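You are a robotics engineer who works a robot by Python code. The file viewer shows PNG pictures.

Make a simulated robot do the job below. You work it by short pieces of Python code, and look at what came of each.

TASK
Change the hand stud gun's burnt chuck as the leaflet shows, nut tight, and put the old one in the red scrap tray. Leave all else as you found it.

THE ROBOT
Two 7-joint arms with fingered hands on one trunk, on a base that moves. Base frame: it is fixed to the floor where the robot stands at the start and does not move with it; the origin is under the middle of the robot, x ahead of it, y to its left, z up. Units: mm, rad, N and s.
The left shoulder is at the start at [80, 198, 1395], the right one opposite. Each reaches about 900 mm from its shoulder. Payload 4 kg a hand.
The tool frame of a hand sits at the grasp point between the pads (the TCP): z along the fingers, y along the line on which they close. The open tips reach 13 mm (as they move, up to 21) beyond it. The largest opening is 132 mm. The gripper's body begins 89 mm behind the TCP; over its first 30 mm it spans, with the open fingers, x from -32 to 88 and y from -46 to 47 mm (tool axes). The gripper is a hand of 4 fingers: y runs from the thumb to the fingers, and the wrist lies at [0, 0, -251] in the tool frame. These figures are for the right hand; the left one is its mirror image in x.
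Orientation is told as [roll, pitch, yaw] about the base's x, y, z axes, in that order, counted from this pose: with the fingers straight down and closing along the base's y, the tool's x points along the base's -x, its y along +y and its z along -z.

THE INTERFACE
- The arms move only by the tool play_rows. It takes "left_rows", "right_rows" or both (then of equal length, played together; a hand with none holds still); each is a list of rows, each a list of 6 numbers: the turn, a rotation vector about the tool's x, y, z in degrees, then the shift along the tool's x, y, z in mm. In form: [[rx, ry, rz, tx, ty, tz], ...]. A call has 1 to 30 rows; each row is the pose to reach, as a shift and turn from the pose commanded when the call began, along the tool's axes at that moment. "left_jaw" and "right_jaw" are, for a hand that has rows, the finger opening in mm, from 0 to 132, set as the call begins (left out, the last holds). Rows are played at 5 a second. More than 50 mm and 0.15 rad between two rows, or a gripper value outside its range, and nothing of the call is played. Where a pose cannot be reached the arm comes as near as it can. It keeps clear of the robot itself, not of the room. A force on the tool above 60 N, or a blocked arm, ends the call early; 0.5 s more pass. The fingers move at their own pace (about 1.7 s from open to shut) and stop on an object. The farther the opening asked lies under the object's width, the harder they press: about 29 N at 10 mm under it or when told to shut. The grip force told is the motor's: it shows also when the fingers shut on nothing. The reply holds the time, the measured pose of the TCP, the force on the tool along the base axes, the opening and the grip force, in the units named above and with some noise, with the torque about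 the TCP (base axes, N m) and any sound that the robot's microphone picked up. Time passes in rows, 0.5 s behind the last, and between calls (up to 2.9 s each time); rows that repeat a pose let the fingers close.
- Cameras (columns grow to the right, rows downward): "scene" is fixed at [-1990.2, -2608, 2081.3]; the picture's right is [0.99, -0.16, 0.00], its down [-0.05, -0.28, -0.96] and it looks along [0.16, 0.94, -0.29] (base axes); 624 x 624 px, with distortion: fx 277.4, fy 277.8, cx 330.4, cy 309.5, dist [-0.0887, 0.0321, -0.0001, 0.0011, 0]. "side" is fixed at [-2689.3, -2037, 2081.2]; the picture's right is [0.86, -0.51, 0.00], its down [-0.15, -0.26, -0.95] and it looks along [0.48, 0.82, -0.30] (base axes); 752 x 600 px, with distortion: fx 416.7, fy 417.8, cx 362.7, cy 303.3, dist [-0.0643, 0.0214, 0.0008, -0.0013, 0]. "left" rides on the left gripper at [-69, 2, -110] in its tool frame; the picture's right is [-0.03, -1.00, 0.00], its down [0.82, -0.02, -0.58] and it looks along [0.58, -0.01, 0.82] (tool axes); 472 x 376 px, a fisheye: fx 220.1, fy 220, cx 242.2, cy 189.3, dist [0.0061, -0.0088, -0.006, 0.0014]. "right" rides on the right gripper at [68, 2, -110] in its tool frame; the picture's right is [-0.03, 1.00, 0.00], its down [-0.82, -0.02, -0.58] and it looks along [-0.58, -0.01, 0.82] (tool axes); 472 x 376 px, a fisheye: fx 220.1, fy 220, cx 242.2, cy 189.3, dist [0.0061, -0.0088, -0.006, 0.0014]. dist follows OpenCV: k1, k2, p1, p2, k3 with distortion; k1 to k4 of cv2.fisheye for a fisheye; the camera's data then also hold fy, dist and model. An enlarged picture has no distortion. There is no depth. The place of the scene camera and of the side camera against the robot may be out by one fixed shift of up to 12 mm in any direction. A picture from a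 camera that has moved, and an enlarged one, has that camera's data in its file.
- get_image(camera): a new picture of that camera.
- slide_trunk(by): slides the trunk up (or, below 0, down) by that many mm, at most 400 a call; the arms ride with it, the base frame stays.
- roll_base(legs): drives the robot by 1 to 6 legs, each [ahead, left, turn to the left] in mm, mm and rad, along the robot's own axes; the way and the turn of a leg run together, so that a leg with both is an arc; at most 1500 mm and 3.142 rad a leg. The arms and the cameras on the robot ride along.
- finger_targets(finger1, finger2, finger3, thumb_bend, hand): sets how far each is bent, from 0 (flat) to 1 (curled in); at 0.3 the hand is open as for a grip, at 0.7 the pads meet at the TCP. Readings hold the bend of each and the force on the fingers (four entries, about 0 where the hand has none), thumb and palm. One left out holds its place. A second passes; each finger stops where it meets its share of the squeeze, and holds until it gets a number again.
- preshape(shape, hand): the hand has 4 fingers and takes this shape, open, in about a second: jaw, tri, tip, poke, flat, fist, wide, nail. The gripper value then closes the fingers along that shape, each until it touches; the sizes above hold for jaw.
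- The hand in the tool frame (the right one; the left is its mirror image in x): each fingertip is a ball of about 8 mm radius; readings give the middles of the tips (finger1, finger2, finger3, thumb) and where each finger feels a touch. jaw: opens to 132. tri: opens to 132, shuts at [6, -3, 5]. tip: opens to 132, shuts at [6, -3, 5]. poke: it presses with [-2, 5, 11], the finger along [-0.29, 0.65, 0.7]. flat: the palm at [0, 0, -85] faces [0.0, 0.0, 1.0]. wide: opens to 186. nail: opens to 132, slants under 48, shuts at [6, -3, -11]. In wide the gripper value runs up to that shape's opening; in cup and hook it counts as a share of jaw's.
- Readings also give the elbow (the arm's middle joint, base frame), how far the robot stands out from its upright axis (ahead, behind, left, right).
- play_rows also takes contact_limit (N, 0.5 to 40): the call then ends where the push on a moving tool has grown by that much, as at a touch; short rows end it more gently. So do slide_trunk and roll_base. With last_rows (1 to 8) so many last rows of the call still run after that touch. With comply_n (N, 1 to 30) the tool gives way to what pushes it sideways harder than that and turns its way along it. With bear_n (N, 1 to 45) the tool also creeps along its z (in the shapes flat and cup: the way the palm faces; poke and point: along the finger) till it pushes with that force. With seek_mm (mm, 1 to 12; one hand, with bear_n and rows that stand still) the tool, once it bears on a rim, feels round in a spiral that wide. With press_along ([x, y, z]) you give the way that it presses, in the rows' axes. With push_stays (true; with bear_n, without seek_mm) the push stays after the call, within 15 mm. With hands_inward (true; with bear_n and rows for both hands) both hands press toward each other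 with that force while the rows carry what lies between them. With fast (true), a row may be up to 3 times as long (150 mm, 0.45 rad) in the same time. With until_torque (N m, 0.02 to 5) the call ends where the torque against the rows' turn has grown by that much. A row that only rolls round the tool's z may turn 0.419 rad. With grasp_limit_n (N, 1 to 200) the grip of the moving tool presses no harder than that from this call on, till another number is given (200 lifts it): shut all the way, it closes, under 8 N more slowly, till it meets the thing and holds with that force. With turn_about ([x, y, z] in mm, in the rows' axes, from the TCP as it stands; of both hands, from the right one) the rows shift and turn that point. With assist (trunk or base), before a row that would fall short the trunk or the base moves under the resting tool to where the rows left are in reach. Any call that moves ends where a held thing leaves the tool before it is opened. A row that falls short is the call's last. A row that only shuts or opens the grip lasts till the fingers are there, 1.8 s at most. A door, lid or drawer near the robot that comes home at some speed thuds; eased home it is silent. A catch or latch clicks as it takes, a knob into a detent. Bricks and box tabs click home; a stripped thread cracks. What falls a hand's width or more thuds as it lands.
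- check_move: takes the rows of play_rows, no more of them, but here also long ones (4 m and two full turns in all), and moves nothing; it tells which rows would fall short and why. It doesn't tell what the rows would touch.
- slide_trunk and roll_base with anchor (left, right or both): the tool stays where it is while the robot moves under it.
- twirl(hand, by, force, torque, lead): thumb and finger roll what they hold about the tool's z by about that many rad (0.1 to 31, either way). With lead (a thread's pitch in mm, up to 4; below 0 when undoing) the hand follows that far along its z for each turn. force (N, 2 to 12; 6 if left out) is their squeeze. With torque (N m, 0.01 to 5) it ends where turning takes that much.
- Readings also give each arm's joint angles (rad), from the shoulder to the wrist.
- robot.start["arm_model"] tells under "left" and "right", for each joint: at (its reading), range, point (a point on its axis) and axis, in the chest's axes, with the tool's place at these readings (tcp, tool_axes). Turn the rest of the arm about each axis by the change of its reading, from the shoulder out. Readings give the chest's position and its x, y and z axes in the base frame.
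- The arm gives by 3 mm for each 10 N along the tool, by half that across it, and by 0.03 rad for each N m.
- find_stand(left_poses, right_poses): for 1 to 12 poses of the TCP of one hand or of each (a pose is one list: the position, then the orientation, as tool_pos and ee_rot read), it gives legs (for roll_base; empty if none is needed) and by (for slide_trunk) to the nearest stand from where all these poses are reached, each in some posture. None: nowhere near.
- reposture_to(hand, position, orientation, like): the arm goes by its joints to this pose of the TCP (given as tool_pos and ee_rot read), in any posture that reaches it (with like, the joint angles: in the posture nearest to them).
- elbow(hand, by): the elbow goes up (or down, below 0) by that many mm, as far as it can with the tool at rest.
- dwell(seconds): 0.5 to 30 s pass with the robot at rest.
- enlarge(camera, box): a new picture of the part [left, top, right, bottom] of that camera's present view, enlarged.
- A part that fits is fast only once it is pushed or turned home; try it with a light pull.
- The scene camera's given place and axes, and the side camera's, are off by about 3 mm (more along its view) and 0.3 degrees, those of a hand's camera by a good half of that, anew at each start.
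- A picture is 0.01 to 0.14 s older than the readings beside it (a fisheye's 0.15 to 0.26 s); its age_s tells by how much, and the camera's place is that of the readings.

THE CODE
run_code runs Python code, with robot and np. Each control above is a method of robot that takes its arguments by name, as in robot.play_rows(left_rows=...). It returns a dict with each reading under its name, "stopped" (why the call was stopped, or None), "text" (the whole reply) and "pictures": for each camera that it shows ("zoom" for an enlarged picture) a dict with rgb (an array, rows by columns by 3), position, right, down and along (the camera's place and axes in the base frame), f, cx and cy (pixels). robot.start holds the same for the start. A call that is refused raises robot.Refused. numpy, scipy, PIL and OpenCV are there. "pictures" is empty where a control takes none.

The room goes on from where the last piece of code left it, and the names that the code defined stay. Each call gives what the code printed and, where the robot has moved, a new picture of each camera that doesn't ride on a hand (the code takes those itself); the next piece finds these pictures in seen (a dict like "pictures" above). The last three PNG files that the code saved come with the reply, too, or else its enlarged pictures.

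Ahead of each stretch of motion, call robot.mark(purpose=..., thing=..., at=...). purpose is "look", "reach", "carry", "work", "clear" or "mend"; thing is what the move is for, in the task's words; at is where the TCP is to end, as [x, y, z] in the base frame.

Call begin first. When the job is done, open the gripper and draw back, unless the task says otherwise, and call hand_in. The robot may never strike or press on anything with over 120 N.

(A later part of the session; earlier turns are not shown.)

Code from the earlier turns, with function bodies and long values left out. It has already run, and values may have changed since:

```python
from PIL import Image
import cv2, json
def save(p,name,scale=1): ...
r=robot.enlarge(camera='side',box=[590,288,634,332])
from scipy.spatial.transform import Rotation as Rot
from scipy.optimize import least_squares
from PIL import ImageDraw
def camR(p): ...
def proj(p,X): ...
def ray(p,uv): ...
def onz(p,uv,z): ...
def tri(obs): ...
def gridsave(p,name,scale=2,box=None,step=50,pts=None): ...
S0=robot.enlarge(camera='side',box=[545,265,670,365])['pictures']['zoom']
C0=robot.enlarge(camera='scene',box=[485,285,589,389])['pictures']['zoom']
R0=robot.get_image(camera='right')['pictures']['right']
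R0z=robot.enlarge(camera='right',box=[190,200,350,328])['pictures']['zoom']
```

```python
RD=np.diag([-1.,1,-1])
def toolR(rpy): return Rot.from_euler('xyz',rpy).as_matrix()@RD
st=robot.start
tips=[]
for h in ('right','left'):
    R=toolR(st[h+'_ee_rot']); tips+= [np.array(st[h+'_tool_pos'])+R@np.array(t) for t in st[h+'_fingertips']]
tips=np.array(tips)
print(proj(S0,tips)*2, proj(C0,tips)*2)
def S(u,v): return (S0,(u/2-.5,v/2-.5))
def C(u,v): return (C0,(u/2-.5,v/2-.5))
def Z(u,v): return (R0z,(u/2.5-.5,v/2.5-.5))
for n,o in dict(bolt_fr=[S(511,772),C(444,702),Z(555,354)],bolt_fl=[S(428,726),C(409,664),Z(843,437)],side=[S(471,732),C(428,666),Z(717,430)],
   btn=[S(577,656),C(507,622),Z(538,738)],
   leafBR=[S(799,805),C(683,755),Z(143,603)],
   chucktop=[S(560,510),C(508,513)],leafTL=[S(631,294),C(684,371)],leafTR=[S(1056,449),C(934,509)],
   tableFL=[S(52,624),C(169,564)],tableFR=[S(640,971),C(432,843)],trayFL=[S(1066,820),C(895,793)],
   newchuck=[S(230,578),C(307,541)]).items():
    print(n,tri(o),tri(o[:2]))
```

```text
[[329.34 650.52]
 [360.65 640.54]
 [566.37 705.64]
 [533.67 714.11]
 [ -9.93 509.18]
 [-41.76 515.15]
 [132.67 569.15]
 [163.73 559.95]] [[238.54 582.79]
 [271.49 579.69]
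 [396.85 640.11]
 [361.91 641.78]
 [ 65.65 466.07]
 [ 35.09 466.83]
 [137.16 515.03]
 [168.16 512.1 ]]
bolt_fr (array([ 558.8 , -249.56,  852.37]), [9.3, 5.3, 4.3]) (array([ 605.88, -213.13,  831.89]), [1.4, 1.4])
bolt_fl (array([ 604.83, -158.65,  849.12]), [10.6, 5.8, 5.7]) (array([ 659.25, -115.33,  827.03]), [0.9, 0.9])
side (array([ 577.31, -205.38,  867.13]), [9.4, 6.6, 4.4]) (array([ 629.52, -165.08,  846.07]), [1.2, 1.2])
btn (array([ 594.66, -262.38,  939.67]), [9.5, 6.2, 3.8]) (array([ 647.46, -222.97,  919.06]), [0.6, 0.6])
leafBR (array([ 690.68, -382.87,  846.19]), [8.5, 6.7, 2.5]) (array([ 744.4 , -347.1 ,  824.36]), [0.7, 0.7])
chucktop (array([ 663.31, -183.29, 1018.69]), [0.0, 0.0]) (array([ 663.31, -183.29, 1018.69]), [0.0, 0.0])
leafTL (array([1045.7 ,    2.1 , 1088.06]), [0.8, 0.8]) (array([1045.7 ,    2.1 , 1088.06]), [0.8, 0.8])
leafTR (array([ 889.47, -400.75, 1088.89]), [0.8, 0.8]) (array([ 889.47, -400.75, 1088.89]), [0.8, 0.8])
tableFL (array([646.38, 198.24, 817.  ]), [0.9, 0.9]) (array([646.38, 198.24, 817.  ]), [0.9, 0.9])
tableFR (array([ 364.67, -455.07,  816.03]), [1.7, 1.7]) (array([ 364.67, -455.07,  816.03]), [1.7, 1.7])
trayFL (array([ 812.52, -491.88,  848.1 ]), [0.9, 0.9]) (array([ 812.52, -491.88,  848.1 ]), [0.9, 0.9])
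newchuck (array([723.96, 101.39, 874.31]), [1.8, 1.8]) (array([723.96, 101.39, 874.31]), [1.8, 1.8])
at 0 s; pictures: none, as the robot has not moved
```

```python
def corr(p,w,t=(0,0,0)):
    q=dict(p); Rm=Rot.from_rotvec(w).as_matrix()
    for k in('right','down','along'): q[k]=Rm@np.array(p[k])
    q['position']=np.array(p['position'])+np.array(t); return q
tipS={0:(313,647),1:(344,637),2:(550,701),3:(517,709),6:(117,567),7:(150,559)}
tipC={0:(244,579),1:(278,577),2:(403,635),3:(368,637),6:(144,512),7:(176,510)}
P3=[[(511,772),(444,702),(555,354)],[(428,726),(409,664),(843,437)],[(471,732),(428,666),(717,430)],[(577,656),(507,622),(538,738)],[(799,805),(683,755),(143,603)]]
def res(x):
    s=corr(S0,x[:3],x[6:9]); c=corr(C0,x[3:6],x[6:9]); r=[]
    for i,uv in tipS.items(): r+=list(proj(s,tips[i])[0]-(np.array(uv)/2-.5))
    for i,uv in tipC.items(): r+=list((proj(c,tips[i])[0]-(np.array(uv)/2-.5))*1.3)
    for k,(a,b,z) in enumerate(P3):
        X=x[9+3*k:12+3*k]
        r+=list(proj(s,X)[0]-(np.array(a)/2-.5))+list(proj(c,X)[0]-(np.array(b)/2-.5))+list((proj(R0z,X)[0]-(np.array(z)/2.5-.5))*.5)
    return np.r_[r,x[:6]/0.005,x[6:9]/7]
x0=np.r_[np.zeros(9),np.tile([580,-220,860],5)]
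f=least_squares(res,x0); xc=f.x; print(xc[:6]*57.3,xc[6:9],f.fun)
def fixS(p): return corr(p,xc[:3],xc[6:9])
def fixC(p): return corr(p,xc[3:6],xc[6:9])
S0c=fixS(S0); C0c=fixC(C0)
def S(u,v): return (S0c,(u/2-.5,v/2-.5))
def C(u,v): return (C0c,(u/2-.5,v/2-.5))
for n,o in dict(bolt_fr=[S(511,772),C(444,702),Z(555,354)],bolt_fl=[S(428,726),C(409,664),Z(843,437)],side=[S(471,732),C(428,666),Z(717,430)],
   btn=[S(577,656),C(507,622),Z(538,738)],
   leafBR=[S(799,805),C(683,755),Z(143,603)],
   chucktop=[S(560,510),C(508,513)],leafTL=[S(631,294),C(684,371)],leafTR=[S(1056,449),C(934,509)],
   tableFL=[S(52,624),C(169,564)],tableFR=[S(640,971),C(432,843)],trayFL=[S(1066,820),C(895,793)],
   newchuck=[S(230,578),C(307,541)]).items():
    print(n,tri(o),tri(o[:2]))
```

```text
[ 0.09 -0.04 -0.2  -0.16 -0.2   0.12] [-5.6  -3.65 -4.64] [-0.11 -0.11 -0.04 -0.08 -0.58  0.06 -0.34  0.28 -0.13 -0.33 -1.18 -0.91  0.56  0.48 -0.11 -0.12 -0.01  1.58  0.03  1.25 -0.2  -0.03 -0.84 -0.54  0.38  0.43
  0.86 -1.44  0.55 -1.03  1.13  0.78 -0.28 -0.96  0.84 -0.37  0.41 -0.26 -0.28  0.36  0.23 -0.09  0.42 -0.06  0.21 -0.98  0.2  -0.69 -0.    0.15  0.14 -0.37
  0.02 -0.17  0.3  -0.13 -0.68 -0.55 -0.7   0.42 -0.8  -0.52 -0.66]
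bolt_fr (array([ 560.15, -252.6 ,  850.2 ]), [1.3, 2.7, 2.0]) (array([ 557.55, -253.59,  850.4 ]), [1.8, 1.8])
bolt_fl (array([ 602.14, -164.06,  849.25]), [2.2, 1.5, 1.3]) (array([ 608.49, -158.57,  846.36]), [1.5, 1.5])
side (array([ 576.85, -209.34,  866.02]), [0.8, 0.7, 0.3]) (array([ 579.79, -207.04,  864.81]), [0.6, 0.6])
btn (array([ 595.19, -265.78,  938.14]), [0.7, 1.4, 1.2]) (array([ 596.23, -264.71,  937.1 ]), [0.9, 0.9])
leafBR (array([ 693.37, -385.98,  843.74]), [0.3, 0.6, 0.4]) (array([ 692.82, -386.25,  843.78]), [0.5, 0.5])
chucktop (array([ 609.35, -227.27, 1035.93]), [0.5, 0.5]) (array([ 609.35, -227.27, 1035.93]), [0.5, 0.5])
leafTL (array([ 974.94,  -52.3 , 1107.76]), [0.5, 0.5]) (array([ 974.94,  -52.3 , 1107.76]), [0.5, 0.5])
leafTR (array([ 827.59, -443.43, 1106.68]), [1.2, 1.2]) (array([ 827.59, -443.43, 1106.68]), [1.2, 1.2])
tableFL (array([593.32, 147.69, 837.41]), [2.4, 2.4]) (array([593.32, 147.69, 837.41]), [2.4, 2.4])
tableFR (array([ 325.75, -487.64,  831.77]), [1.9, 1.9]) (array([ 325.75, -487.64,  831.77]), [1.9, 1.9])
trayFL (array([ 759.22, -529.07,  867.57]), [0.2, 0.2]) (array([ 759.22, -529.07,  867.57]), [0.2, 0.2])
newchuck (array([668.29,  51.58, 894.39]), [0.7, 0.7]) (array([668.29,  51.58, 894.39]), [0.7, 0.7])
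at 0 s; pictures: none, as the robot has not moved
```

```python
print('cab', onz(R0,(341.5,116),0), onz(R0,(390,17),0), 'leg',onz(R0,(317,121),0), onz(R0,(205,72),0),onz(R0,(192,66),0))
L0=robot.get_image(camera='left')['pictures']['left']
print('cabL', onz(L0,(202,31),0), onz(L0,(160,148),0), 'base',onz(L0,(210,103),200),onz(L0,(285,103),200))
AM=robot.start['arm_model']
def fk(h,q,full=False):
    m=AM[h]; T=np.eye(4); pts=[]
    for i in range(7):
        a=np.array(m['axis'][i]); a=a/np.linalg.norm(a); p=np.array(m['point'][i])
        pts.append(T[:3,:3]@p+T[:3,3])
        R=Rot.from_rotvec(a*(q[i]-m['at'][i])).as_matrix(); Ti=np.eye(4); Ti[:3,:3]=R; Ti[:3,3]=p-R@p; T=T@Ti
    P=T[:3,:3]@np.array(m['tcp'])+T[:3,3]; R=T[:3,:3]@np.array(m['tool_axes']).T
    return (P,R,np.array(pts)) if full else (P,R)
def ik(h,P,R,q0=None):
    m=AM[h]; rg=np.array(m['range']); q0=np.array(m['at']) if q0 is None else np.array(q0)
    def f(q):
        p,r=fk(h,q); return np.r_[p-P,300*Rot.from_matrix(r@R.T).as_rotvec(),0.3*(q-q0)]
    s=least_squares(f,np.clip(q0,rg[:,0]+.011,rg[:,1]-.011),bounds=(rg[:,0]+.01,rg[:,1]-.01),max_nfev=60)
    return s.x,np.linalg.norm(s.fun[:6])
for z in (850,950,1040,1120,1180):
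    out=[]
    for d in (250,300,400,500,560,600,640):
        q,e=ik('right',np.array([78+d,-197,z-1395]),RD); out.append(round(e))
    print(z,out)
for n,uv in dict(ring=(455,692),open_=(283,628),blockFL=(118,638),blockFR=(133,646),blockBR=(265,646),trayF=(1180,912),trayL=(1062,858)).items(): print(n,onz(*S(*uv),843))
print(onz(*Z(872,582),850))
```

```text
cab [582.19 229.94   0.  ] [-38.68 488.29   0.  ] leg [619.29  89.93   0.  ] [ 360.04 -478.58    0.  ] [ 323.63 -539.81    0.  ]
cabL [571.48 219.74   0.  ] [-47.39 485.59   0.  ] base [249.2 156.9 200. ] [ 259.15 -150.94  200.  ]
850 [0, 0, 0, 0, 0, 17, 46]
950 [0, 0, 0, 0, 0, 0, 17]
1040 [0, 0, 0, 0, 0, 0, 1]
1120 [47, 49, 24, 0, 0, 0, 0]
1180 [90, 90, 65, 0, 0, 0, 0]
ring [ 710.2  -116.73  843.  ]
open_ [734.59  42.21 843.  ]
blockFL [600.05  94.15 843.  ]
blockFR [593.17  76.08 843.  ]
blockBR [682.58  22.96 843.  ]
trayF [ 716.82 -627.86  843.  ]
trayL [ 751.3  -535.01  843.  ]
[ 677.91 -141.72  850.  ]
at 0 s; pictures: none, as the robot has not moved
```

```python
for i in range(3):
    g=robot.get_image(camera='right'); print(g['pictures']['right']['position'],g['pictures']['right']['along']*100, list(g.keys()) if i==0 else '')
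TH=-0.398
U=np.array([np.cos(TH),np.sin(TH),0]); V=np.array([-np.sin(TH),np.cos(TH),0]); Zv=np.array([0,0,1.])
def uv(u,v,z): return U*u+V*v+Zv*z
def touv(X): X=np.array(X); return np.array([X@U,X@V,X[2]])
last=dict(robot.start)
def show(r,hands=('left','right'),more=False):
    global last
    last=r
    print('t',r.get('clock'),'stopped:',r['stopped'])
    for h in hands:
        print(h,'pos',r[h+'_tool_pos'],'uv',touv(r[h+'_tool_pos']),'rot',r[h+'_ee_rot'],'F',r[h+'_ft_force'],'M',r[h+'_moment'],'open',r[h+'_opening'],'grip',r[h+'_grip_force'])
        if more: print('   q',r[h+'_joint angles'],'tips',r[h+'_fingertips'],'ff',r[h+'_finger forces'],'bend',r[h+'_bend'])
    keys=set(k for k in r)
    for ln in r['text'].split('\n'):
        if ln.split(':')[0] not in keys or 'touch' in ln or 'sound' in ln: print('  |',ln)
robot.mark(purpose='reach',thing='hand stud gun',at=[345,-462,987])
r=robot.roll_base(legs=[[148,-22,TH]]); show(r,more=True); print(r['robot x, y, heading'],r['chest position'],r['stands out'])
```

```text
[ 279.1 -299.7 1094.4] [ 57.72  -1.35 -81.65] ['stopped', 'text', 'taken', 'pictures']
[ 279.1 -299.7 1094.4] [ 57.72  -1.35 -81.65] 
[ 279.1 -299.7 1094.4] [ 57.72  -1.35 -81.65] 
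t 2.2 stopped: None
left pos [508.5, -174.8, 985.5] uv [536.5   35.94 985.5 ] rot [0.002, 0.004, -0.394] F [0.4, 0.1, -0.8] M [-0.01, 0.01, -0.01] open 131.9 grip 0.0
   q [-0.506, -0.417, 1.075, 1.391, 1.885, 2.819, -2.321] tips [[-18.4, 73.4, 5.6], [18.0, 74.2, 4.7], [17.6, -73.4, 5.5], [-18.0, -73.6, 4.3]] ff [0.0, 0.0, 0.1, 0.1, 0.0, 0.1] bend [0.3, 0.3, 0.3, 0.3]
right pos [343.5, -462.3, 986.5] uv [ 495.83 -293.03  986.5 ] rot [0.002, 0.005, -0.395] F [0.4, 0.1, -0.5] M [-0.02, -0.01, 0.0] open 131.9 grip 0.0
   q [0.374, -0.724, 1.189, 1.571, 1.932, 2.77, -0.014] tips [[18.7, 73.8, 5.1], [-18.2, 74.7, 4.6], [-17.8, -74.3, 5.5], [18.7, -73.8, 4.9]] ff [0.0, 0.0, 0.0, 0.0, 0.1, 0.0] bend [0.3, 0.3, 0.3, 0.3]
[138.7, -52.8, -0.394] [142.9, -52.5, 1395.0] [483.0, 275.0, 307.0, 385.0]
at 2 s; pictures: scene, side
```

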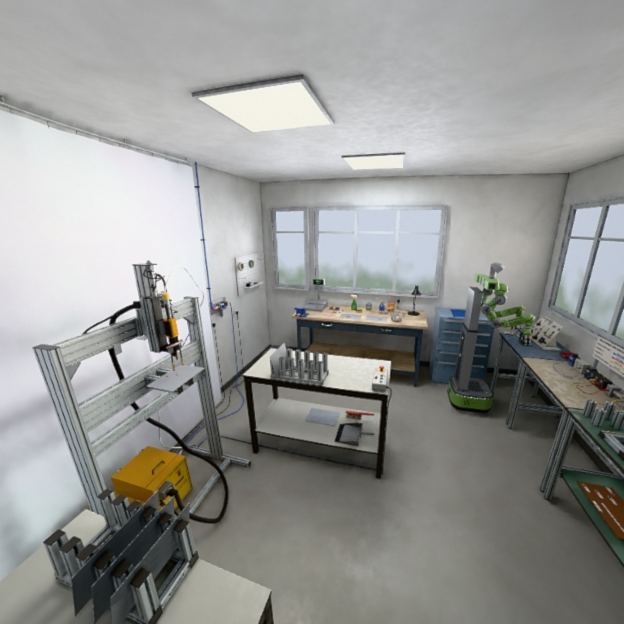

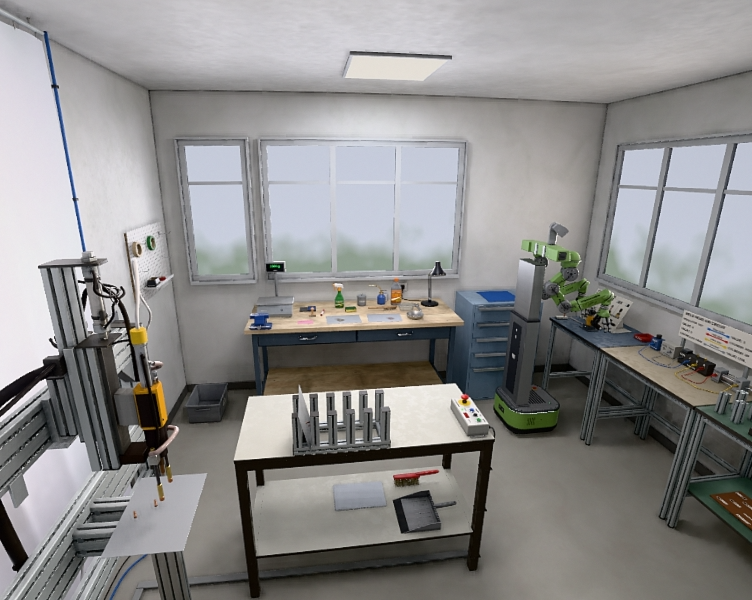

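```python
def pose(h,r=None):
    r=r or last; return np.array(r[h+'_tool_pos'],float), toolR(r[h+'_ee_rot'])
def cam(h): return robot.get_image(camera=h)['pictures'][h]
def zoom(c,box):
    p=robot.enlarge(camera=c,box=[int(round(b)) for b in box])['pictures']['zoom']
    return fixS(p) if c=='side' else fixC(p) if c=='scene' else p
L1=cam('left'); R1=cam('right')
for h,p in(('left',L1),('right',R1)):
    P,R=pose(h); print(R.T@(p['position']-P), R.T@p['along']*100,R.T@p['right']*100)
for h,p in(('left',L0),('right',R0)):
    P,R=pose(h,robot.start); print(R.T@(p['position']-P), R.T@p['along']*100,R.T@p['right']*100)
gridsave(L1,'a.png',2); gridsave(R1,'b.png',2)
S1=zoom('side',[545,265,670,365]); gridsave(S1,'c.png',1.5)
```

```text
[ -68.62    0.56 -111.27] [57.64 -1.41 81.71] [ -2.59 -99.97   0.1 ]
[  67.17    2.02 -108.26] [-57.95  -1.46  81.48] [-2.47 99.97  0.05]
[ -68.28    0.68 -109.64] [57.76 -1.18 81.63] [ -2.55 -99.97   0.36]
[  67.6     2.37 -107.  ] [-57.72  -1.32  81.65] [-2.31 99.97 -0.03]
at 2 s; pictures: a.png, b.png, c.png
```

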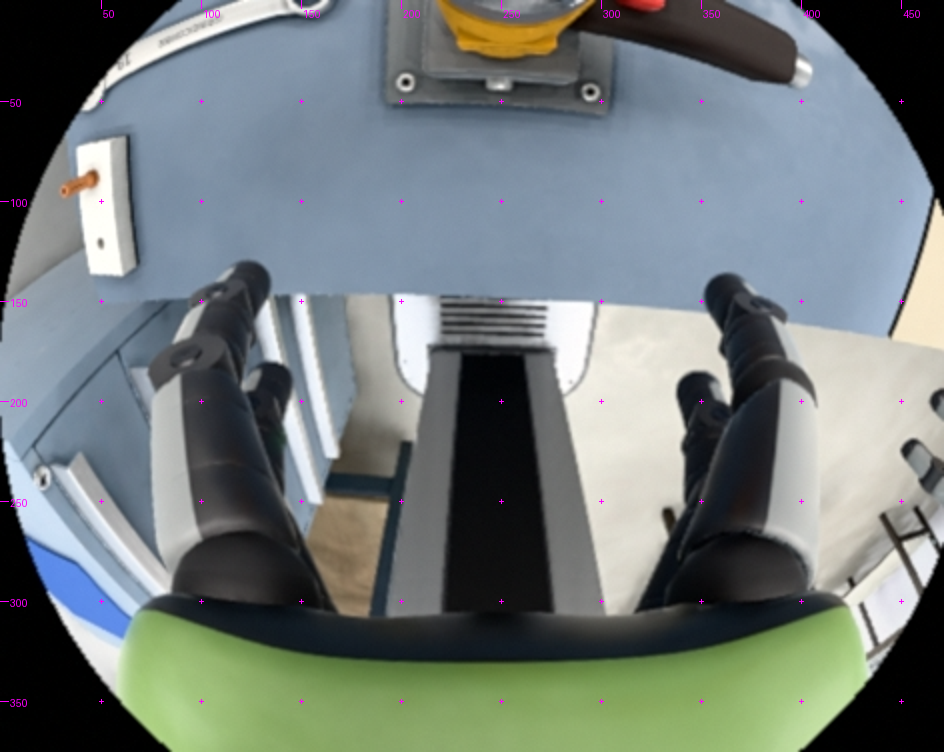

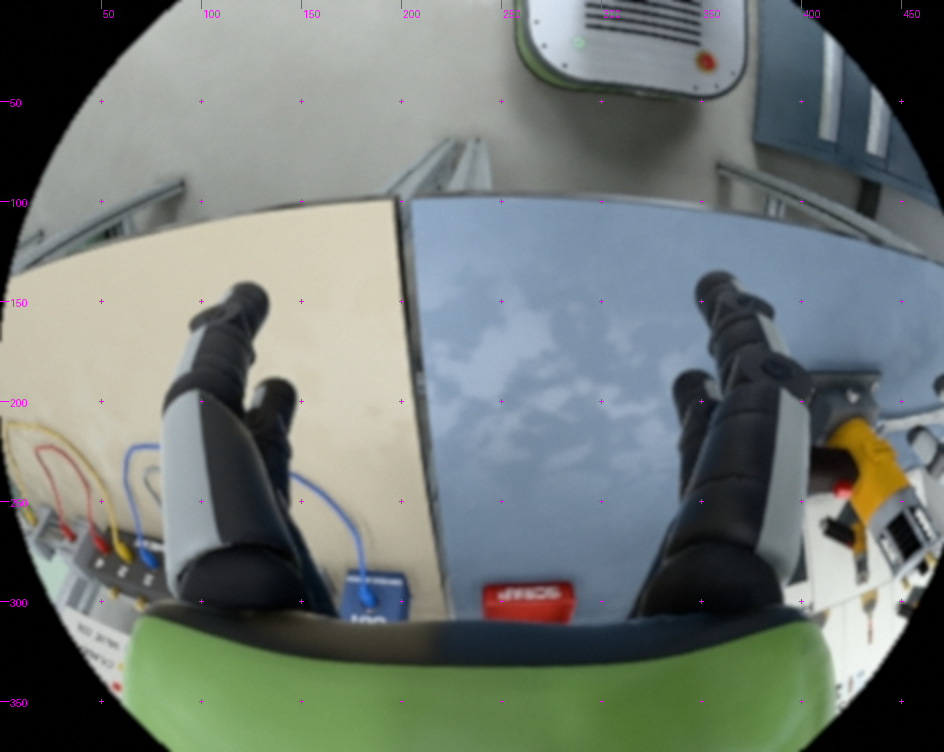

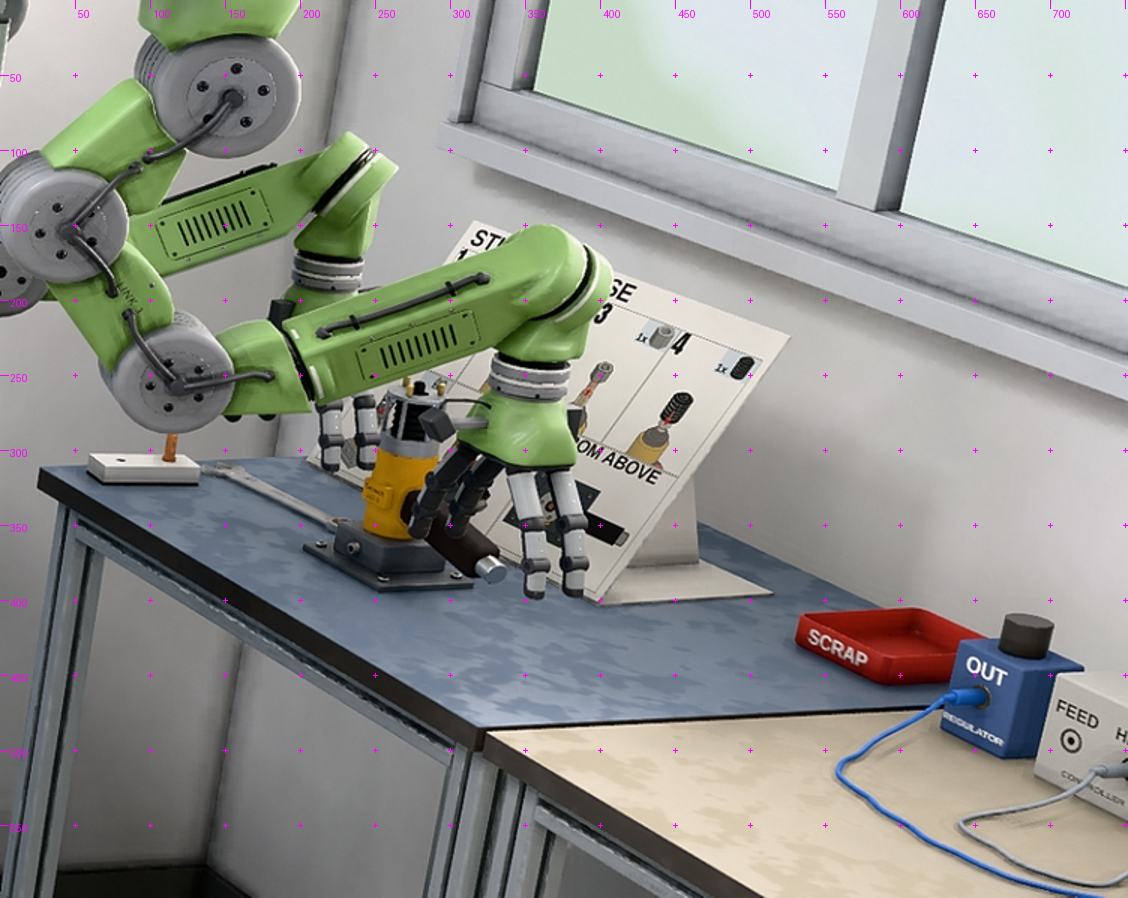

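```python
La=zoom('left',[25,0,175,140]); gridsave(La,'a.png',2.5)
Ra=zoom('right',[400,220,472,310]); gridsave(Ra,'b.png',2.5)
Lb=zoom('left',[180,0,320,70]); gridsave(Lb,'c.png',2.5)
for p in (La,Ra,Lb): print({k:v for k,v in p.items() if k!='rgb'},p['rgb'].shape)
```

```text
{'position': array([ 572.4, -201. , 1096.5]), 'right': array([-0.36, -0.93, -0.  ]), 'down': array([-0.76,  0.29,  0.58]), 'along': array([-0.54,  0.21, -0.81]), 'f': 247.2, 'cx': 530.0, 'cy': 530.0, 'age_s': 0.241} (472, 472, 3)
{'position': array([ 282.7, -435. , 1095.1]), 'right': array([0.41, 0.91, 0.  ]), 'down': array([ 0.75, -0.33,  0.58]), 'along': array([ 0.53, -0.23, -0.82]), 'f': 239.1, 'cx': -41.1, 'cy': -41.1, 'age_s': 0.251} (472, 472, 3)
{'position': array([ 572.4, -201. , 1096.5]), 'right': array([-0.36, -0.93, -0.  ]), 'down': array([-0.76,  0.29,  0.58]), 'along': array([-0.54,  0.21, -0.81]), 'f': 515.5, 'cx': 206.5, 'cy': 713.8, 'age_s': 0.241} (472, 472, 3)
at 2 s; pictures: a.png, b.png, c.png
```

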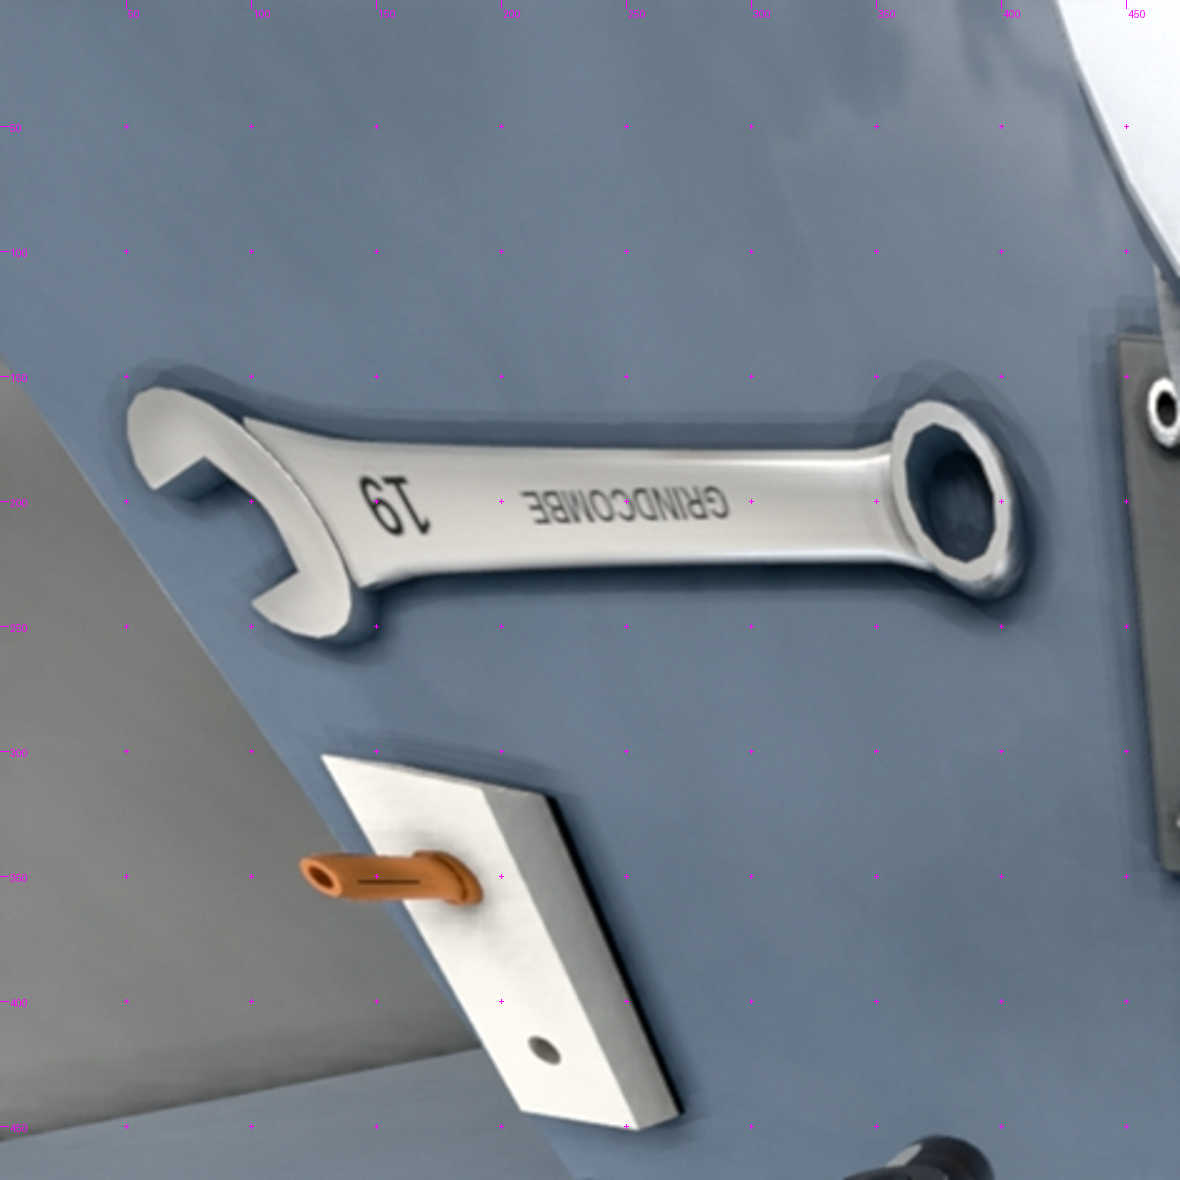

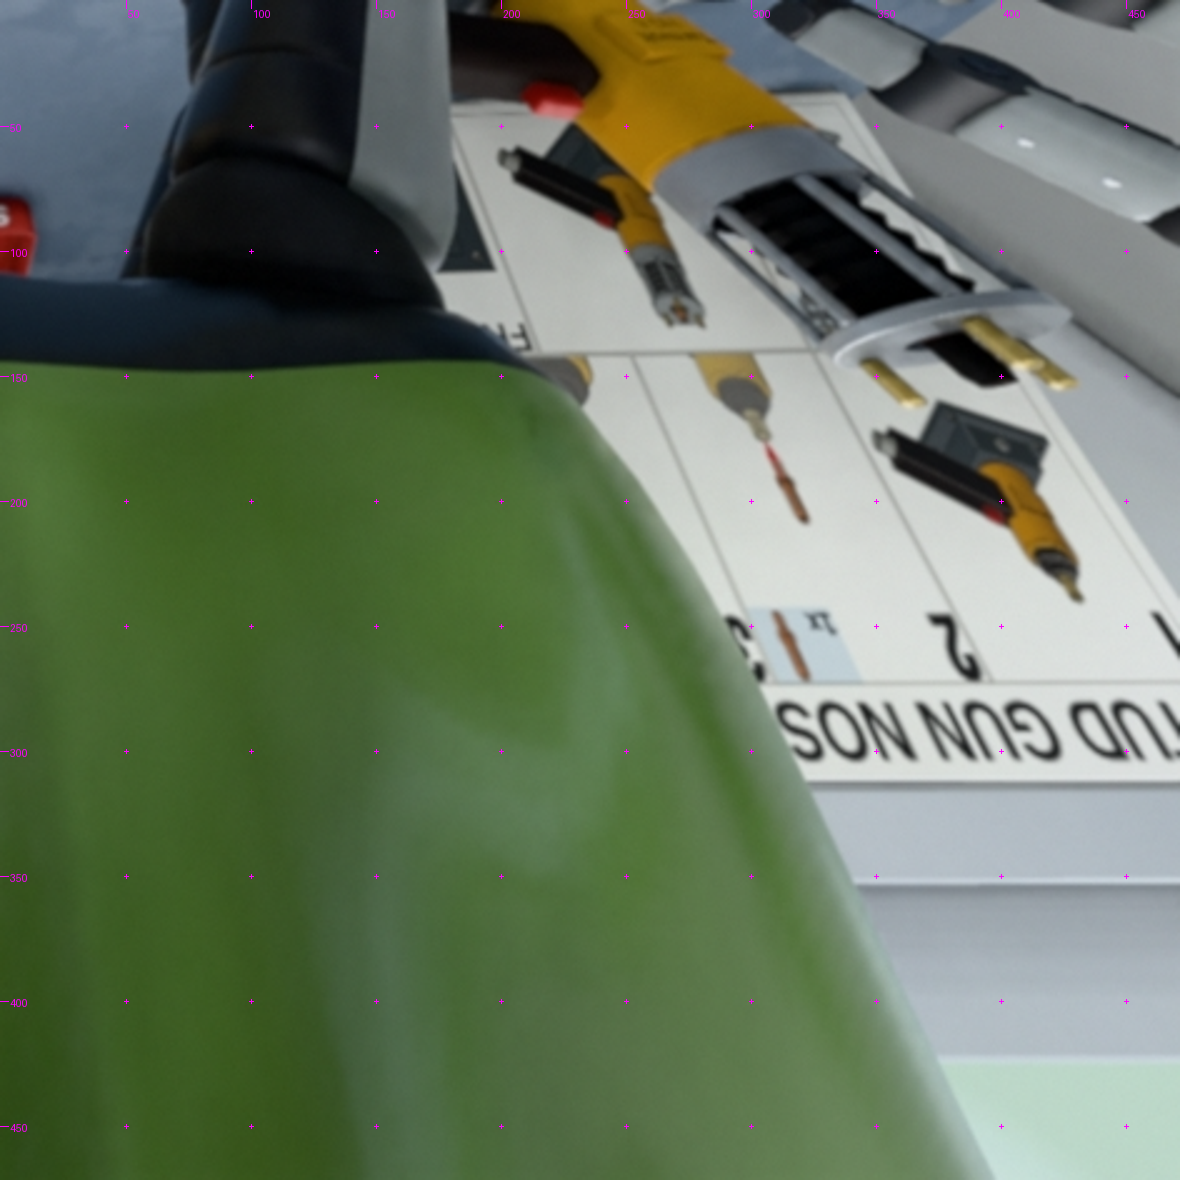

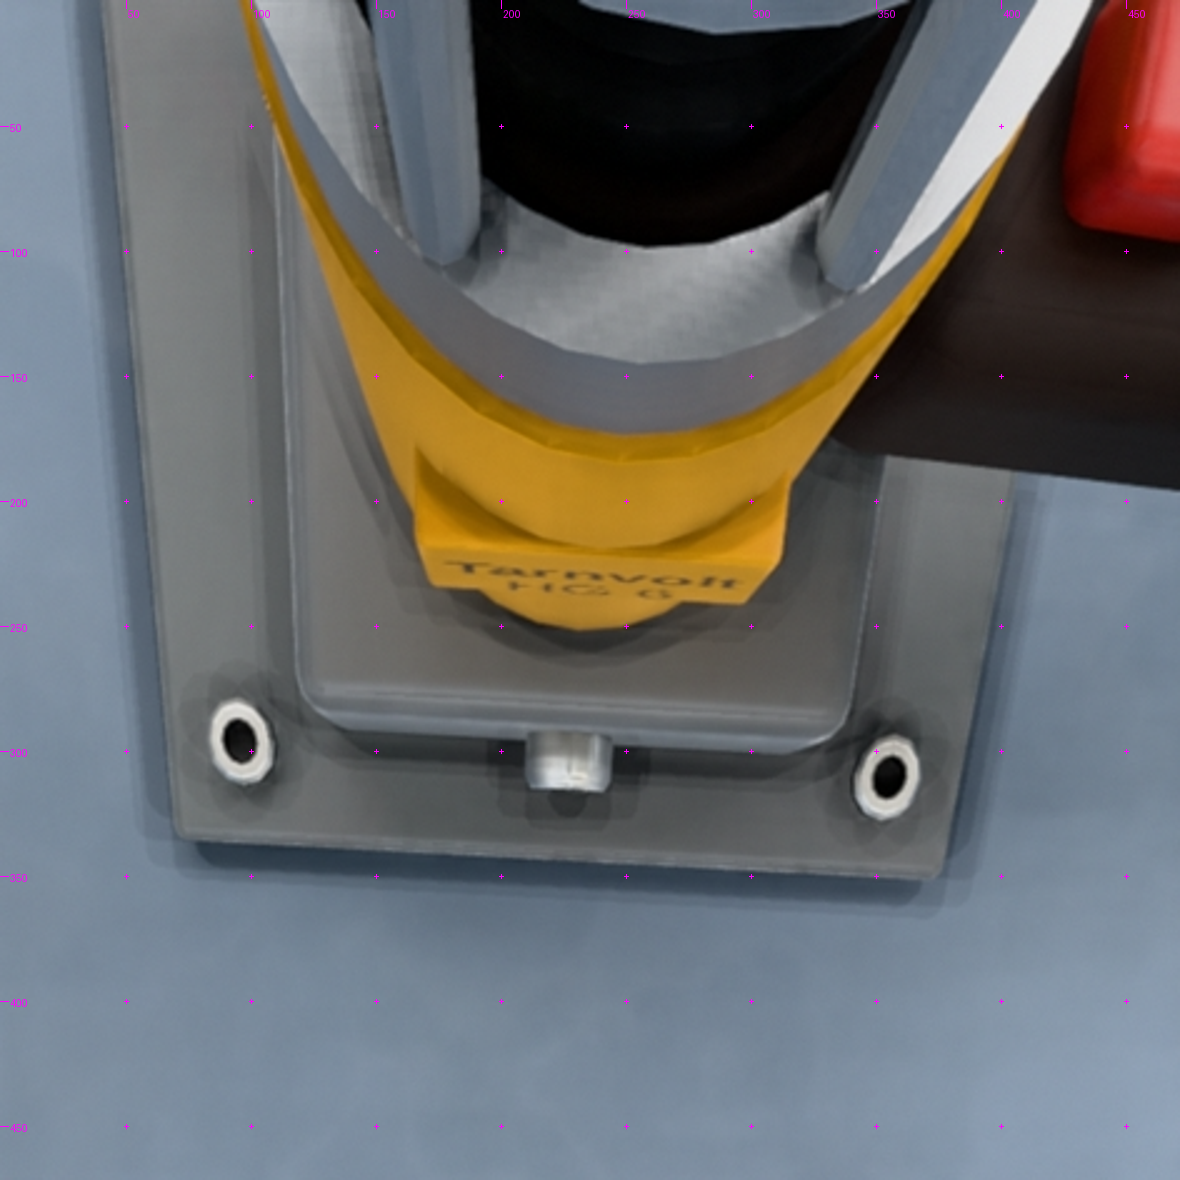

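```python
def O(p,u,v,s=2.5,box=(0,0)): return (p,(u/s-.5+box[0],v/s-.5+box[1]))
def T(name,obs):
    X,e=tri(obs); print(name,X,'uv',touv(X),e); return X
T('bolt_fr',[O(Lb,888,777),Z(555,354)]); T('bolt_fl',[O(Lb,240,740),Z(843,437)])
T('plate fr',[O(Lb,937,876),Z(536,303)]); T('plate fl',[O(Lb,180,835),Z(891,408)])
T('ring',[O(La,950,491),Z(872,585)])
T('newchuck',[O(La,320,877),S(230,578),C(307,541)])
T('hole',[O(La,544,1050),S(161,614)])
T('oldchuck',[O(Ra,998,380),S(560,510),C(508,513)])
T('pin front',[O(Ra,1031,363),S(545,518),C(493,516)])
T('pin right',[O(Ra,917,402),S(590,515),C(532,519)])
T('pin left',[O(Ra,1064,383),S(541,505),C(499,508)])
def ortho(p,u0,u1,v0,v1,z,res=0.5):
    # picture: up = +u, left = +v
    vs=np.arange(v1,v0,-res); us=np.arange(u1,u0,-res); VV,UU=np.meshgrid(vs,us)
    X=UU.reshape(-1,1)*U+VV.reshape(-1,1)*V+Zv*z
    q=proj(p,X).astype(np.float32).reshape(UU.shape+(2,))
    return cv2.remap(p['rgb'],q[...,0],q[...,1],cv2.INTER_CUBIC)
def orthosave(p,name,u0,u1,v0,v1,z,res=0.25,step=10,gain=1):
    a=ortho(p,u0,u1,v0,v1,z,res)
    if gain!=1: a=(255*(a/255.)**(1/gain)).astype(np.uint8)
    im=Image.fromarray(a); d=ImageDraw.Draw(im)
    for u in np.arange(np.ceil(u0/step)*step,u1,step):
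        y=(u1-u)/res; d.text((2,y-5),'%g'%u,fill=(255,0,255))
        for v in np.arange(np.ceil(v0/step)*step,v1,step):
            x=(v1-v)/res; d.line([x-2,y,x+2,y],fill=(255,0,255)); d.line([x,y-2,x,y+2],fill=(255,0,255))
    for v in np.arange(np.ceil(v0/step)*step,v1,step): d.text(((v1-v)/res-8,2),'%g'%v,fill=(255,0,255))
    im.save(name); return im
orthosave(La,'a.png',500,740,70,360,847,0.25,20)
```

```text
bolt_fr [ 562.67 -254.71  851.09] uv [617.41 -16.73 851.09] [1.5, 1.5]
bolt_fl [ 601.81 -166.54  850.28] uv [619.32  79.73 850.28] [0.9, 0.9]
plate fr [ 547.38 -260.39  846.18] uv [605.51 -27.89 846.18] [1.7, 1.7]
plate fl [ 595.61 -151.67  844.89] uv [607.84  91.03 844.89] [0.7, 0.7]
ring [ 682.19 -140.81  848.5 ] uv [683.44 134.59 848.5 ] [0.4, 0.4]
newchuck [671.6   53.29 892.59] uv [598.45 309.42 892.59] [1.9, 0.2, 1.7]
hole [628.59  78.23 861.5 ] uv [549.14 315.75 861.5 ] [1.4, 1.4]
oldchuck [ 611.43 -226.82 1034.69] uv [ 651.55   27.89 1034.69] [2.1, 1.3, 1.1]
pin front [ 591.83 -228.97 1033.88] uv [ 634.32   18.31 1033.88] [2.1, 1.6, 0.4]
pin right [ 620.3  -243.93 1034.92] uv [ 666.35   15.55 1034.92] [0.9, 0.8, 0.2]
pin left [ 616.5  -210.96 1034.28] uv [ 650.08   44.46 1034.28] [2.3, 1.7, 0.7]
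at 2 s; pictures: a.png
```

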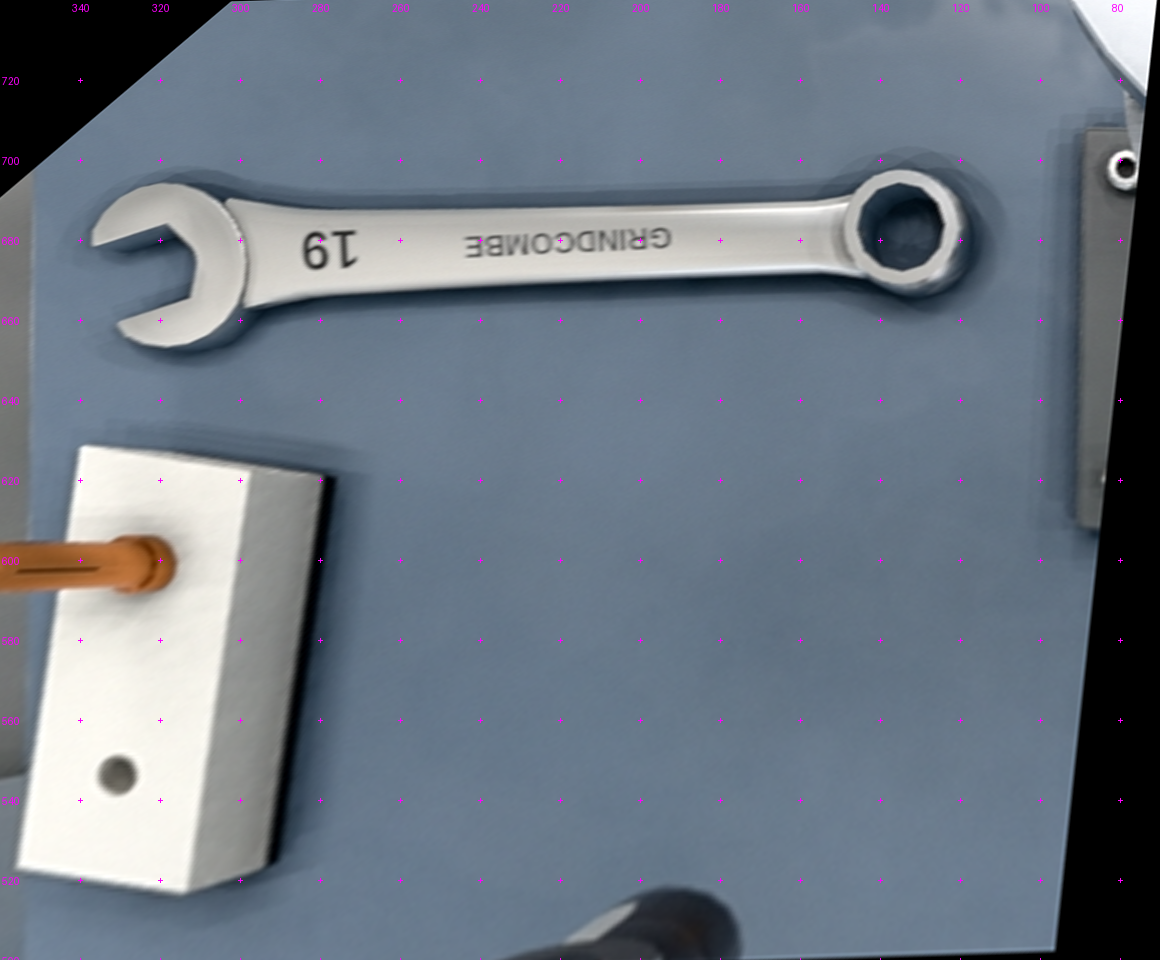

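```python
def circ(c,r,n=48):
    a=np.linspace(0,2*np.pi,n,endpoint=False); return np.array(c)+r*(np.outer(np.cos(a),U)+np.outer(np.sin(a),V))
G=np.array([651.,29.5])
def gun(z,du=0,dv=0): return uv(G[0]+du,G[1]+dv,z)
Sg=zoom('side',[580,298,610,334])
pts=np.vstack([circ(gun(z),r) for z,r in((1023,26),(982,26),(968,26))])
gridsave(Sg,'a.png',3,box=[250,150,600,450],step=0,pts=proj(Sg,pts))
gridsave(Ra,'b.png',4,box=[230,20,460,180],step=0,pts=proj(Ra,pts))
Lw=zoom('left',[130,0,354,60]); print({k:v for k,v in Lw.items() if k in('f','cx','cy')})
gridsave(Lw,'c.png',2.5,step=0,pts=proj(Lw,pts))

from scipy.interpolate import PchipInterpolator, CubicSpline
def yawR(deg,tilt=None):
    R=Rot.from_euler('z',TH+np.radians(deg)).as_matrix()@RD
    if tilt is not None: R=Rot.from_rotvec(tilt).as_matrix()@R
    return R
CMD={h:pose(h) for h in('left','right')}
def path(h,wps,n=None,vmax=42,wmax=0.135,ease=True):
    P0,R0_=CMD[h]; Ps=[P0]+[np.array(w[0],float) for w in wps]; Rs=[R0_]
    for w in wps: Rs.append(w[1] if w[1] is not None else Rs[-1])
    dw=[Rot.from_matrix(Rs[i+1]@Rs[i].T).as_rotvec() for i in range(len(wps))]
    L=np.array([max(np.linalg.norm(Ps[i+1]-Ps[i])/vmax,np.linalg.norm(dw[i])/wmax,1e-3) for i in range(len(wps))])
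    s=np.r_[0,np.cumsum(L)]
    Puv=np.array([touv(p) for p in Ps]); fp=PchipInterpolator(s,Puv) if len(wps)>1 else (lambda t: Puv[0]+(Puv[1]-Puv[0])*t/s[1])
    def at(t):
        i=min(np.searchsorted(s,t,side='right')-1,len(wps)-1)
        return uv(*fp(t)), Rot.from_rotvec(dw[i]*(t-s[i])/L[i]).as_matrix()@Rs[i]
    ts=np.linspace(0,s[-1],200); dense=[at(t) for t in ts]
    c=np.r_[0,np.cumsum([max(np.linalg.norm(dense[i+1][0]-dense[i][0])/vmax,Rot.from_matrix(dense[i+1][1]@dense[i][1].T).magnitude()/wmax,1e-9) for i in range(199)])]
    need=int(np.ceil(c[-1]+(2 if ease and c[-1]>1 else 0)))
    if n is None: return max(need,1)
    x=np.arange(1,n+1)/n
    if ease and n>=4:
        a=min(2./n,.5); vm=1/(1-a)
        x=np.where(x<a,vm*x*x/(2*a),np.where(x>1-a,1-vm*(1-x)**2/(2*a),vm*(x-a/2)))
    return [at(np.interp(xx*c[-1],c,ts)) for xx in x]
def torows(h,poses):
    P0,R0_=CMD[h]
    return [list(np.degrees(Rot.from_matrix(R0_.T@R).as_rotvec()))+list(R0_.T@(P-P0)) for P,R in poses]
def plan(left=None,right=None,n=None,hold=0,**k):
    W={h:w for h,w in(('left',left),('right',right)) if w is not None}
    if n is None: n=max(path(h,w,None,**k) for h,w in W.items())
    out={}
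    for h,w in W.items():
        ps=path(h,w,n,**k); out[h]=ps+[ps[-1]]*hold
    return out
def check(pl):
    r=robot.check_move(**{h+'_rows':[[float(x) for x in row] for row in torows(h,ps)] for h,ps in pl.items()}); print(len(list(pl.values())[0]),'rows:',r['text'])
def play(pl,more=False,**kw):
    r=robot.play_rows(**{h+'_rows':[[float(x) for x in row] for row in torows(h,ps)] for h,ps in pl.items()},**kw)
    show(r,tuple(pl),more)
    for h,ps in pl.items():
        if r['stopped'] or any(k in kw for k in('bear_n','comply_n','turn_about')): CMD[h]=pose(h,r)
        else:
            CMD[h]=ps[-1]; P,R=pose(h,r)
            print('   err',touv(P-ps[-1][0]),np.degrees(Rot.from_matrix(R@ps[-1][1].T).as_rotvec()))
    return r
pl=plan(left=[(uv(570,150,985),yawR(45)),(uv(680,205,930),yawR(92))],right=[(uv(560,-150,1045),yawR(0)),(uv(645,29,1068),yawR(0))])
check(pl)
```

```text
{'f': 292.8, 'cx': 236.4, 'cy': 532.9}
14 rows: right hand would fall short: row 2, 3, 4, 5, 6, 7, 8, 9, 10, 11, 12, 13, 14 (row 2: the arm would meet the robot's body; short by 23.0 mm and 0.0 rad; the last pose is in reach with the trunk moved by -100.0 mm; with assist the robot looks for a place from which the rows are in reach)
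left fingertips at the last pose, as now bent (base frame): [[643.0, -30.0, 927.0], [630.0, -64.0, 927.0], [769.0, -116.0, 927.0], [781.0, -83.0, 927.0]]
right fingertips at the last pose, as now bent (base frame): [[617.0, -147.0, 1064.0], [651.0, -161.0, 1064.0], [593.0, -297.0, 1064.0], [560.0, -283.0, 1064.0]]
at 2 s; pictures: scene, side, a.png, b.png, c.png
```

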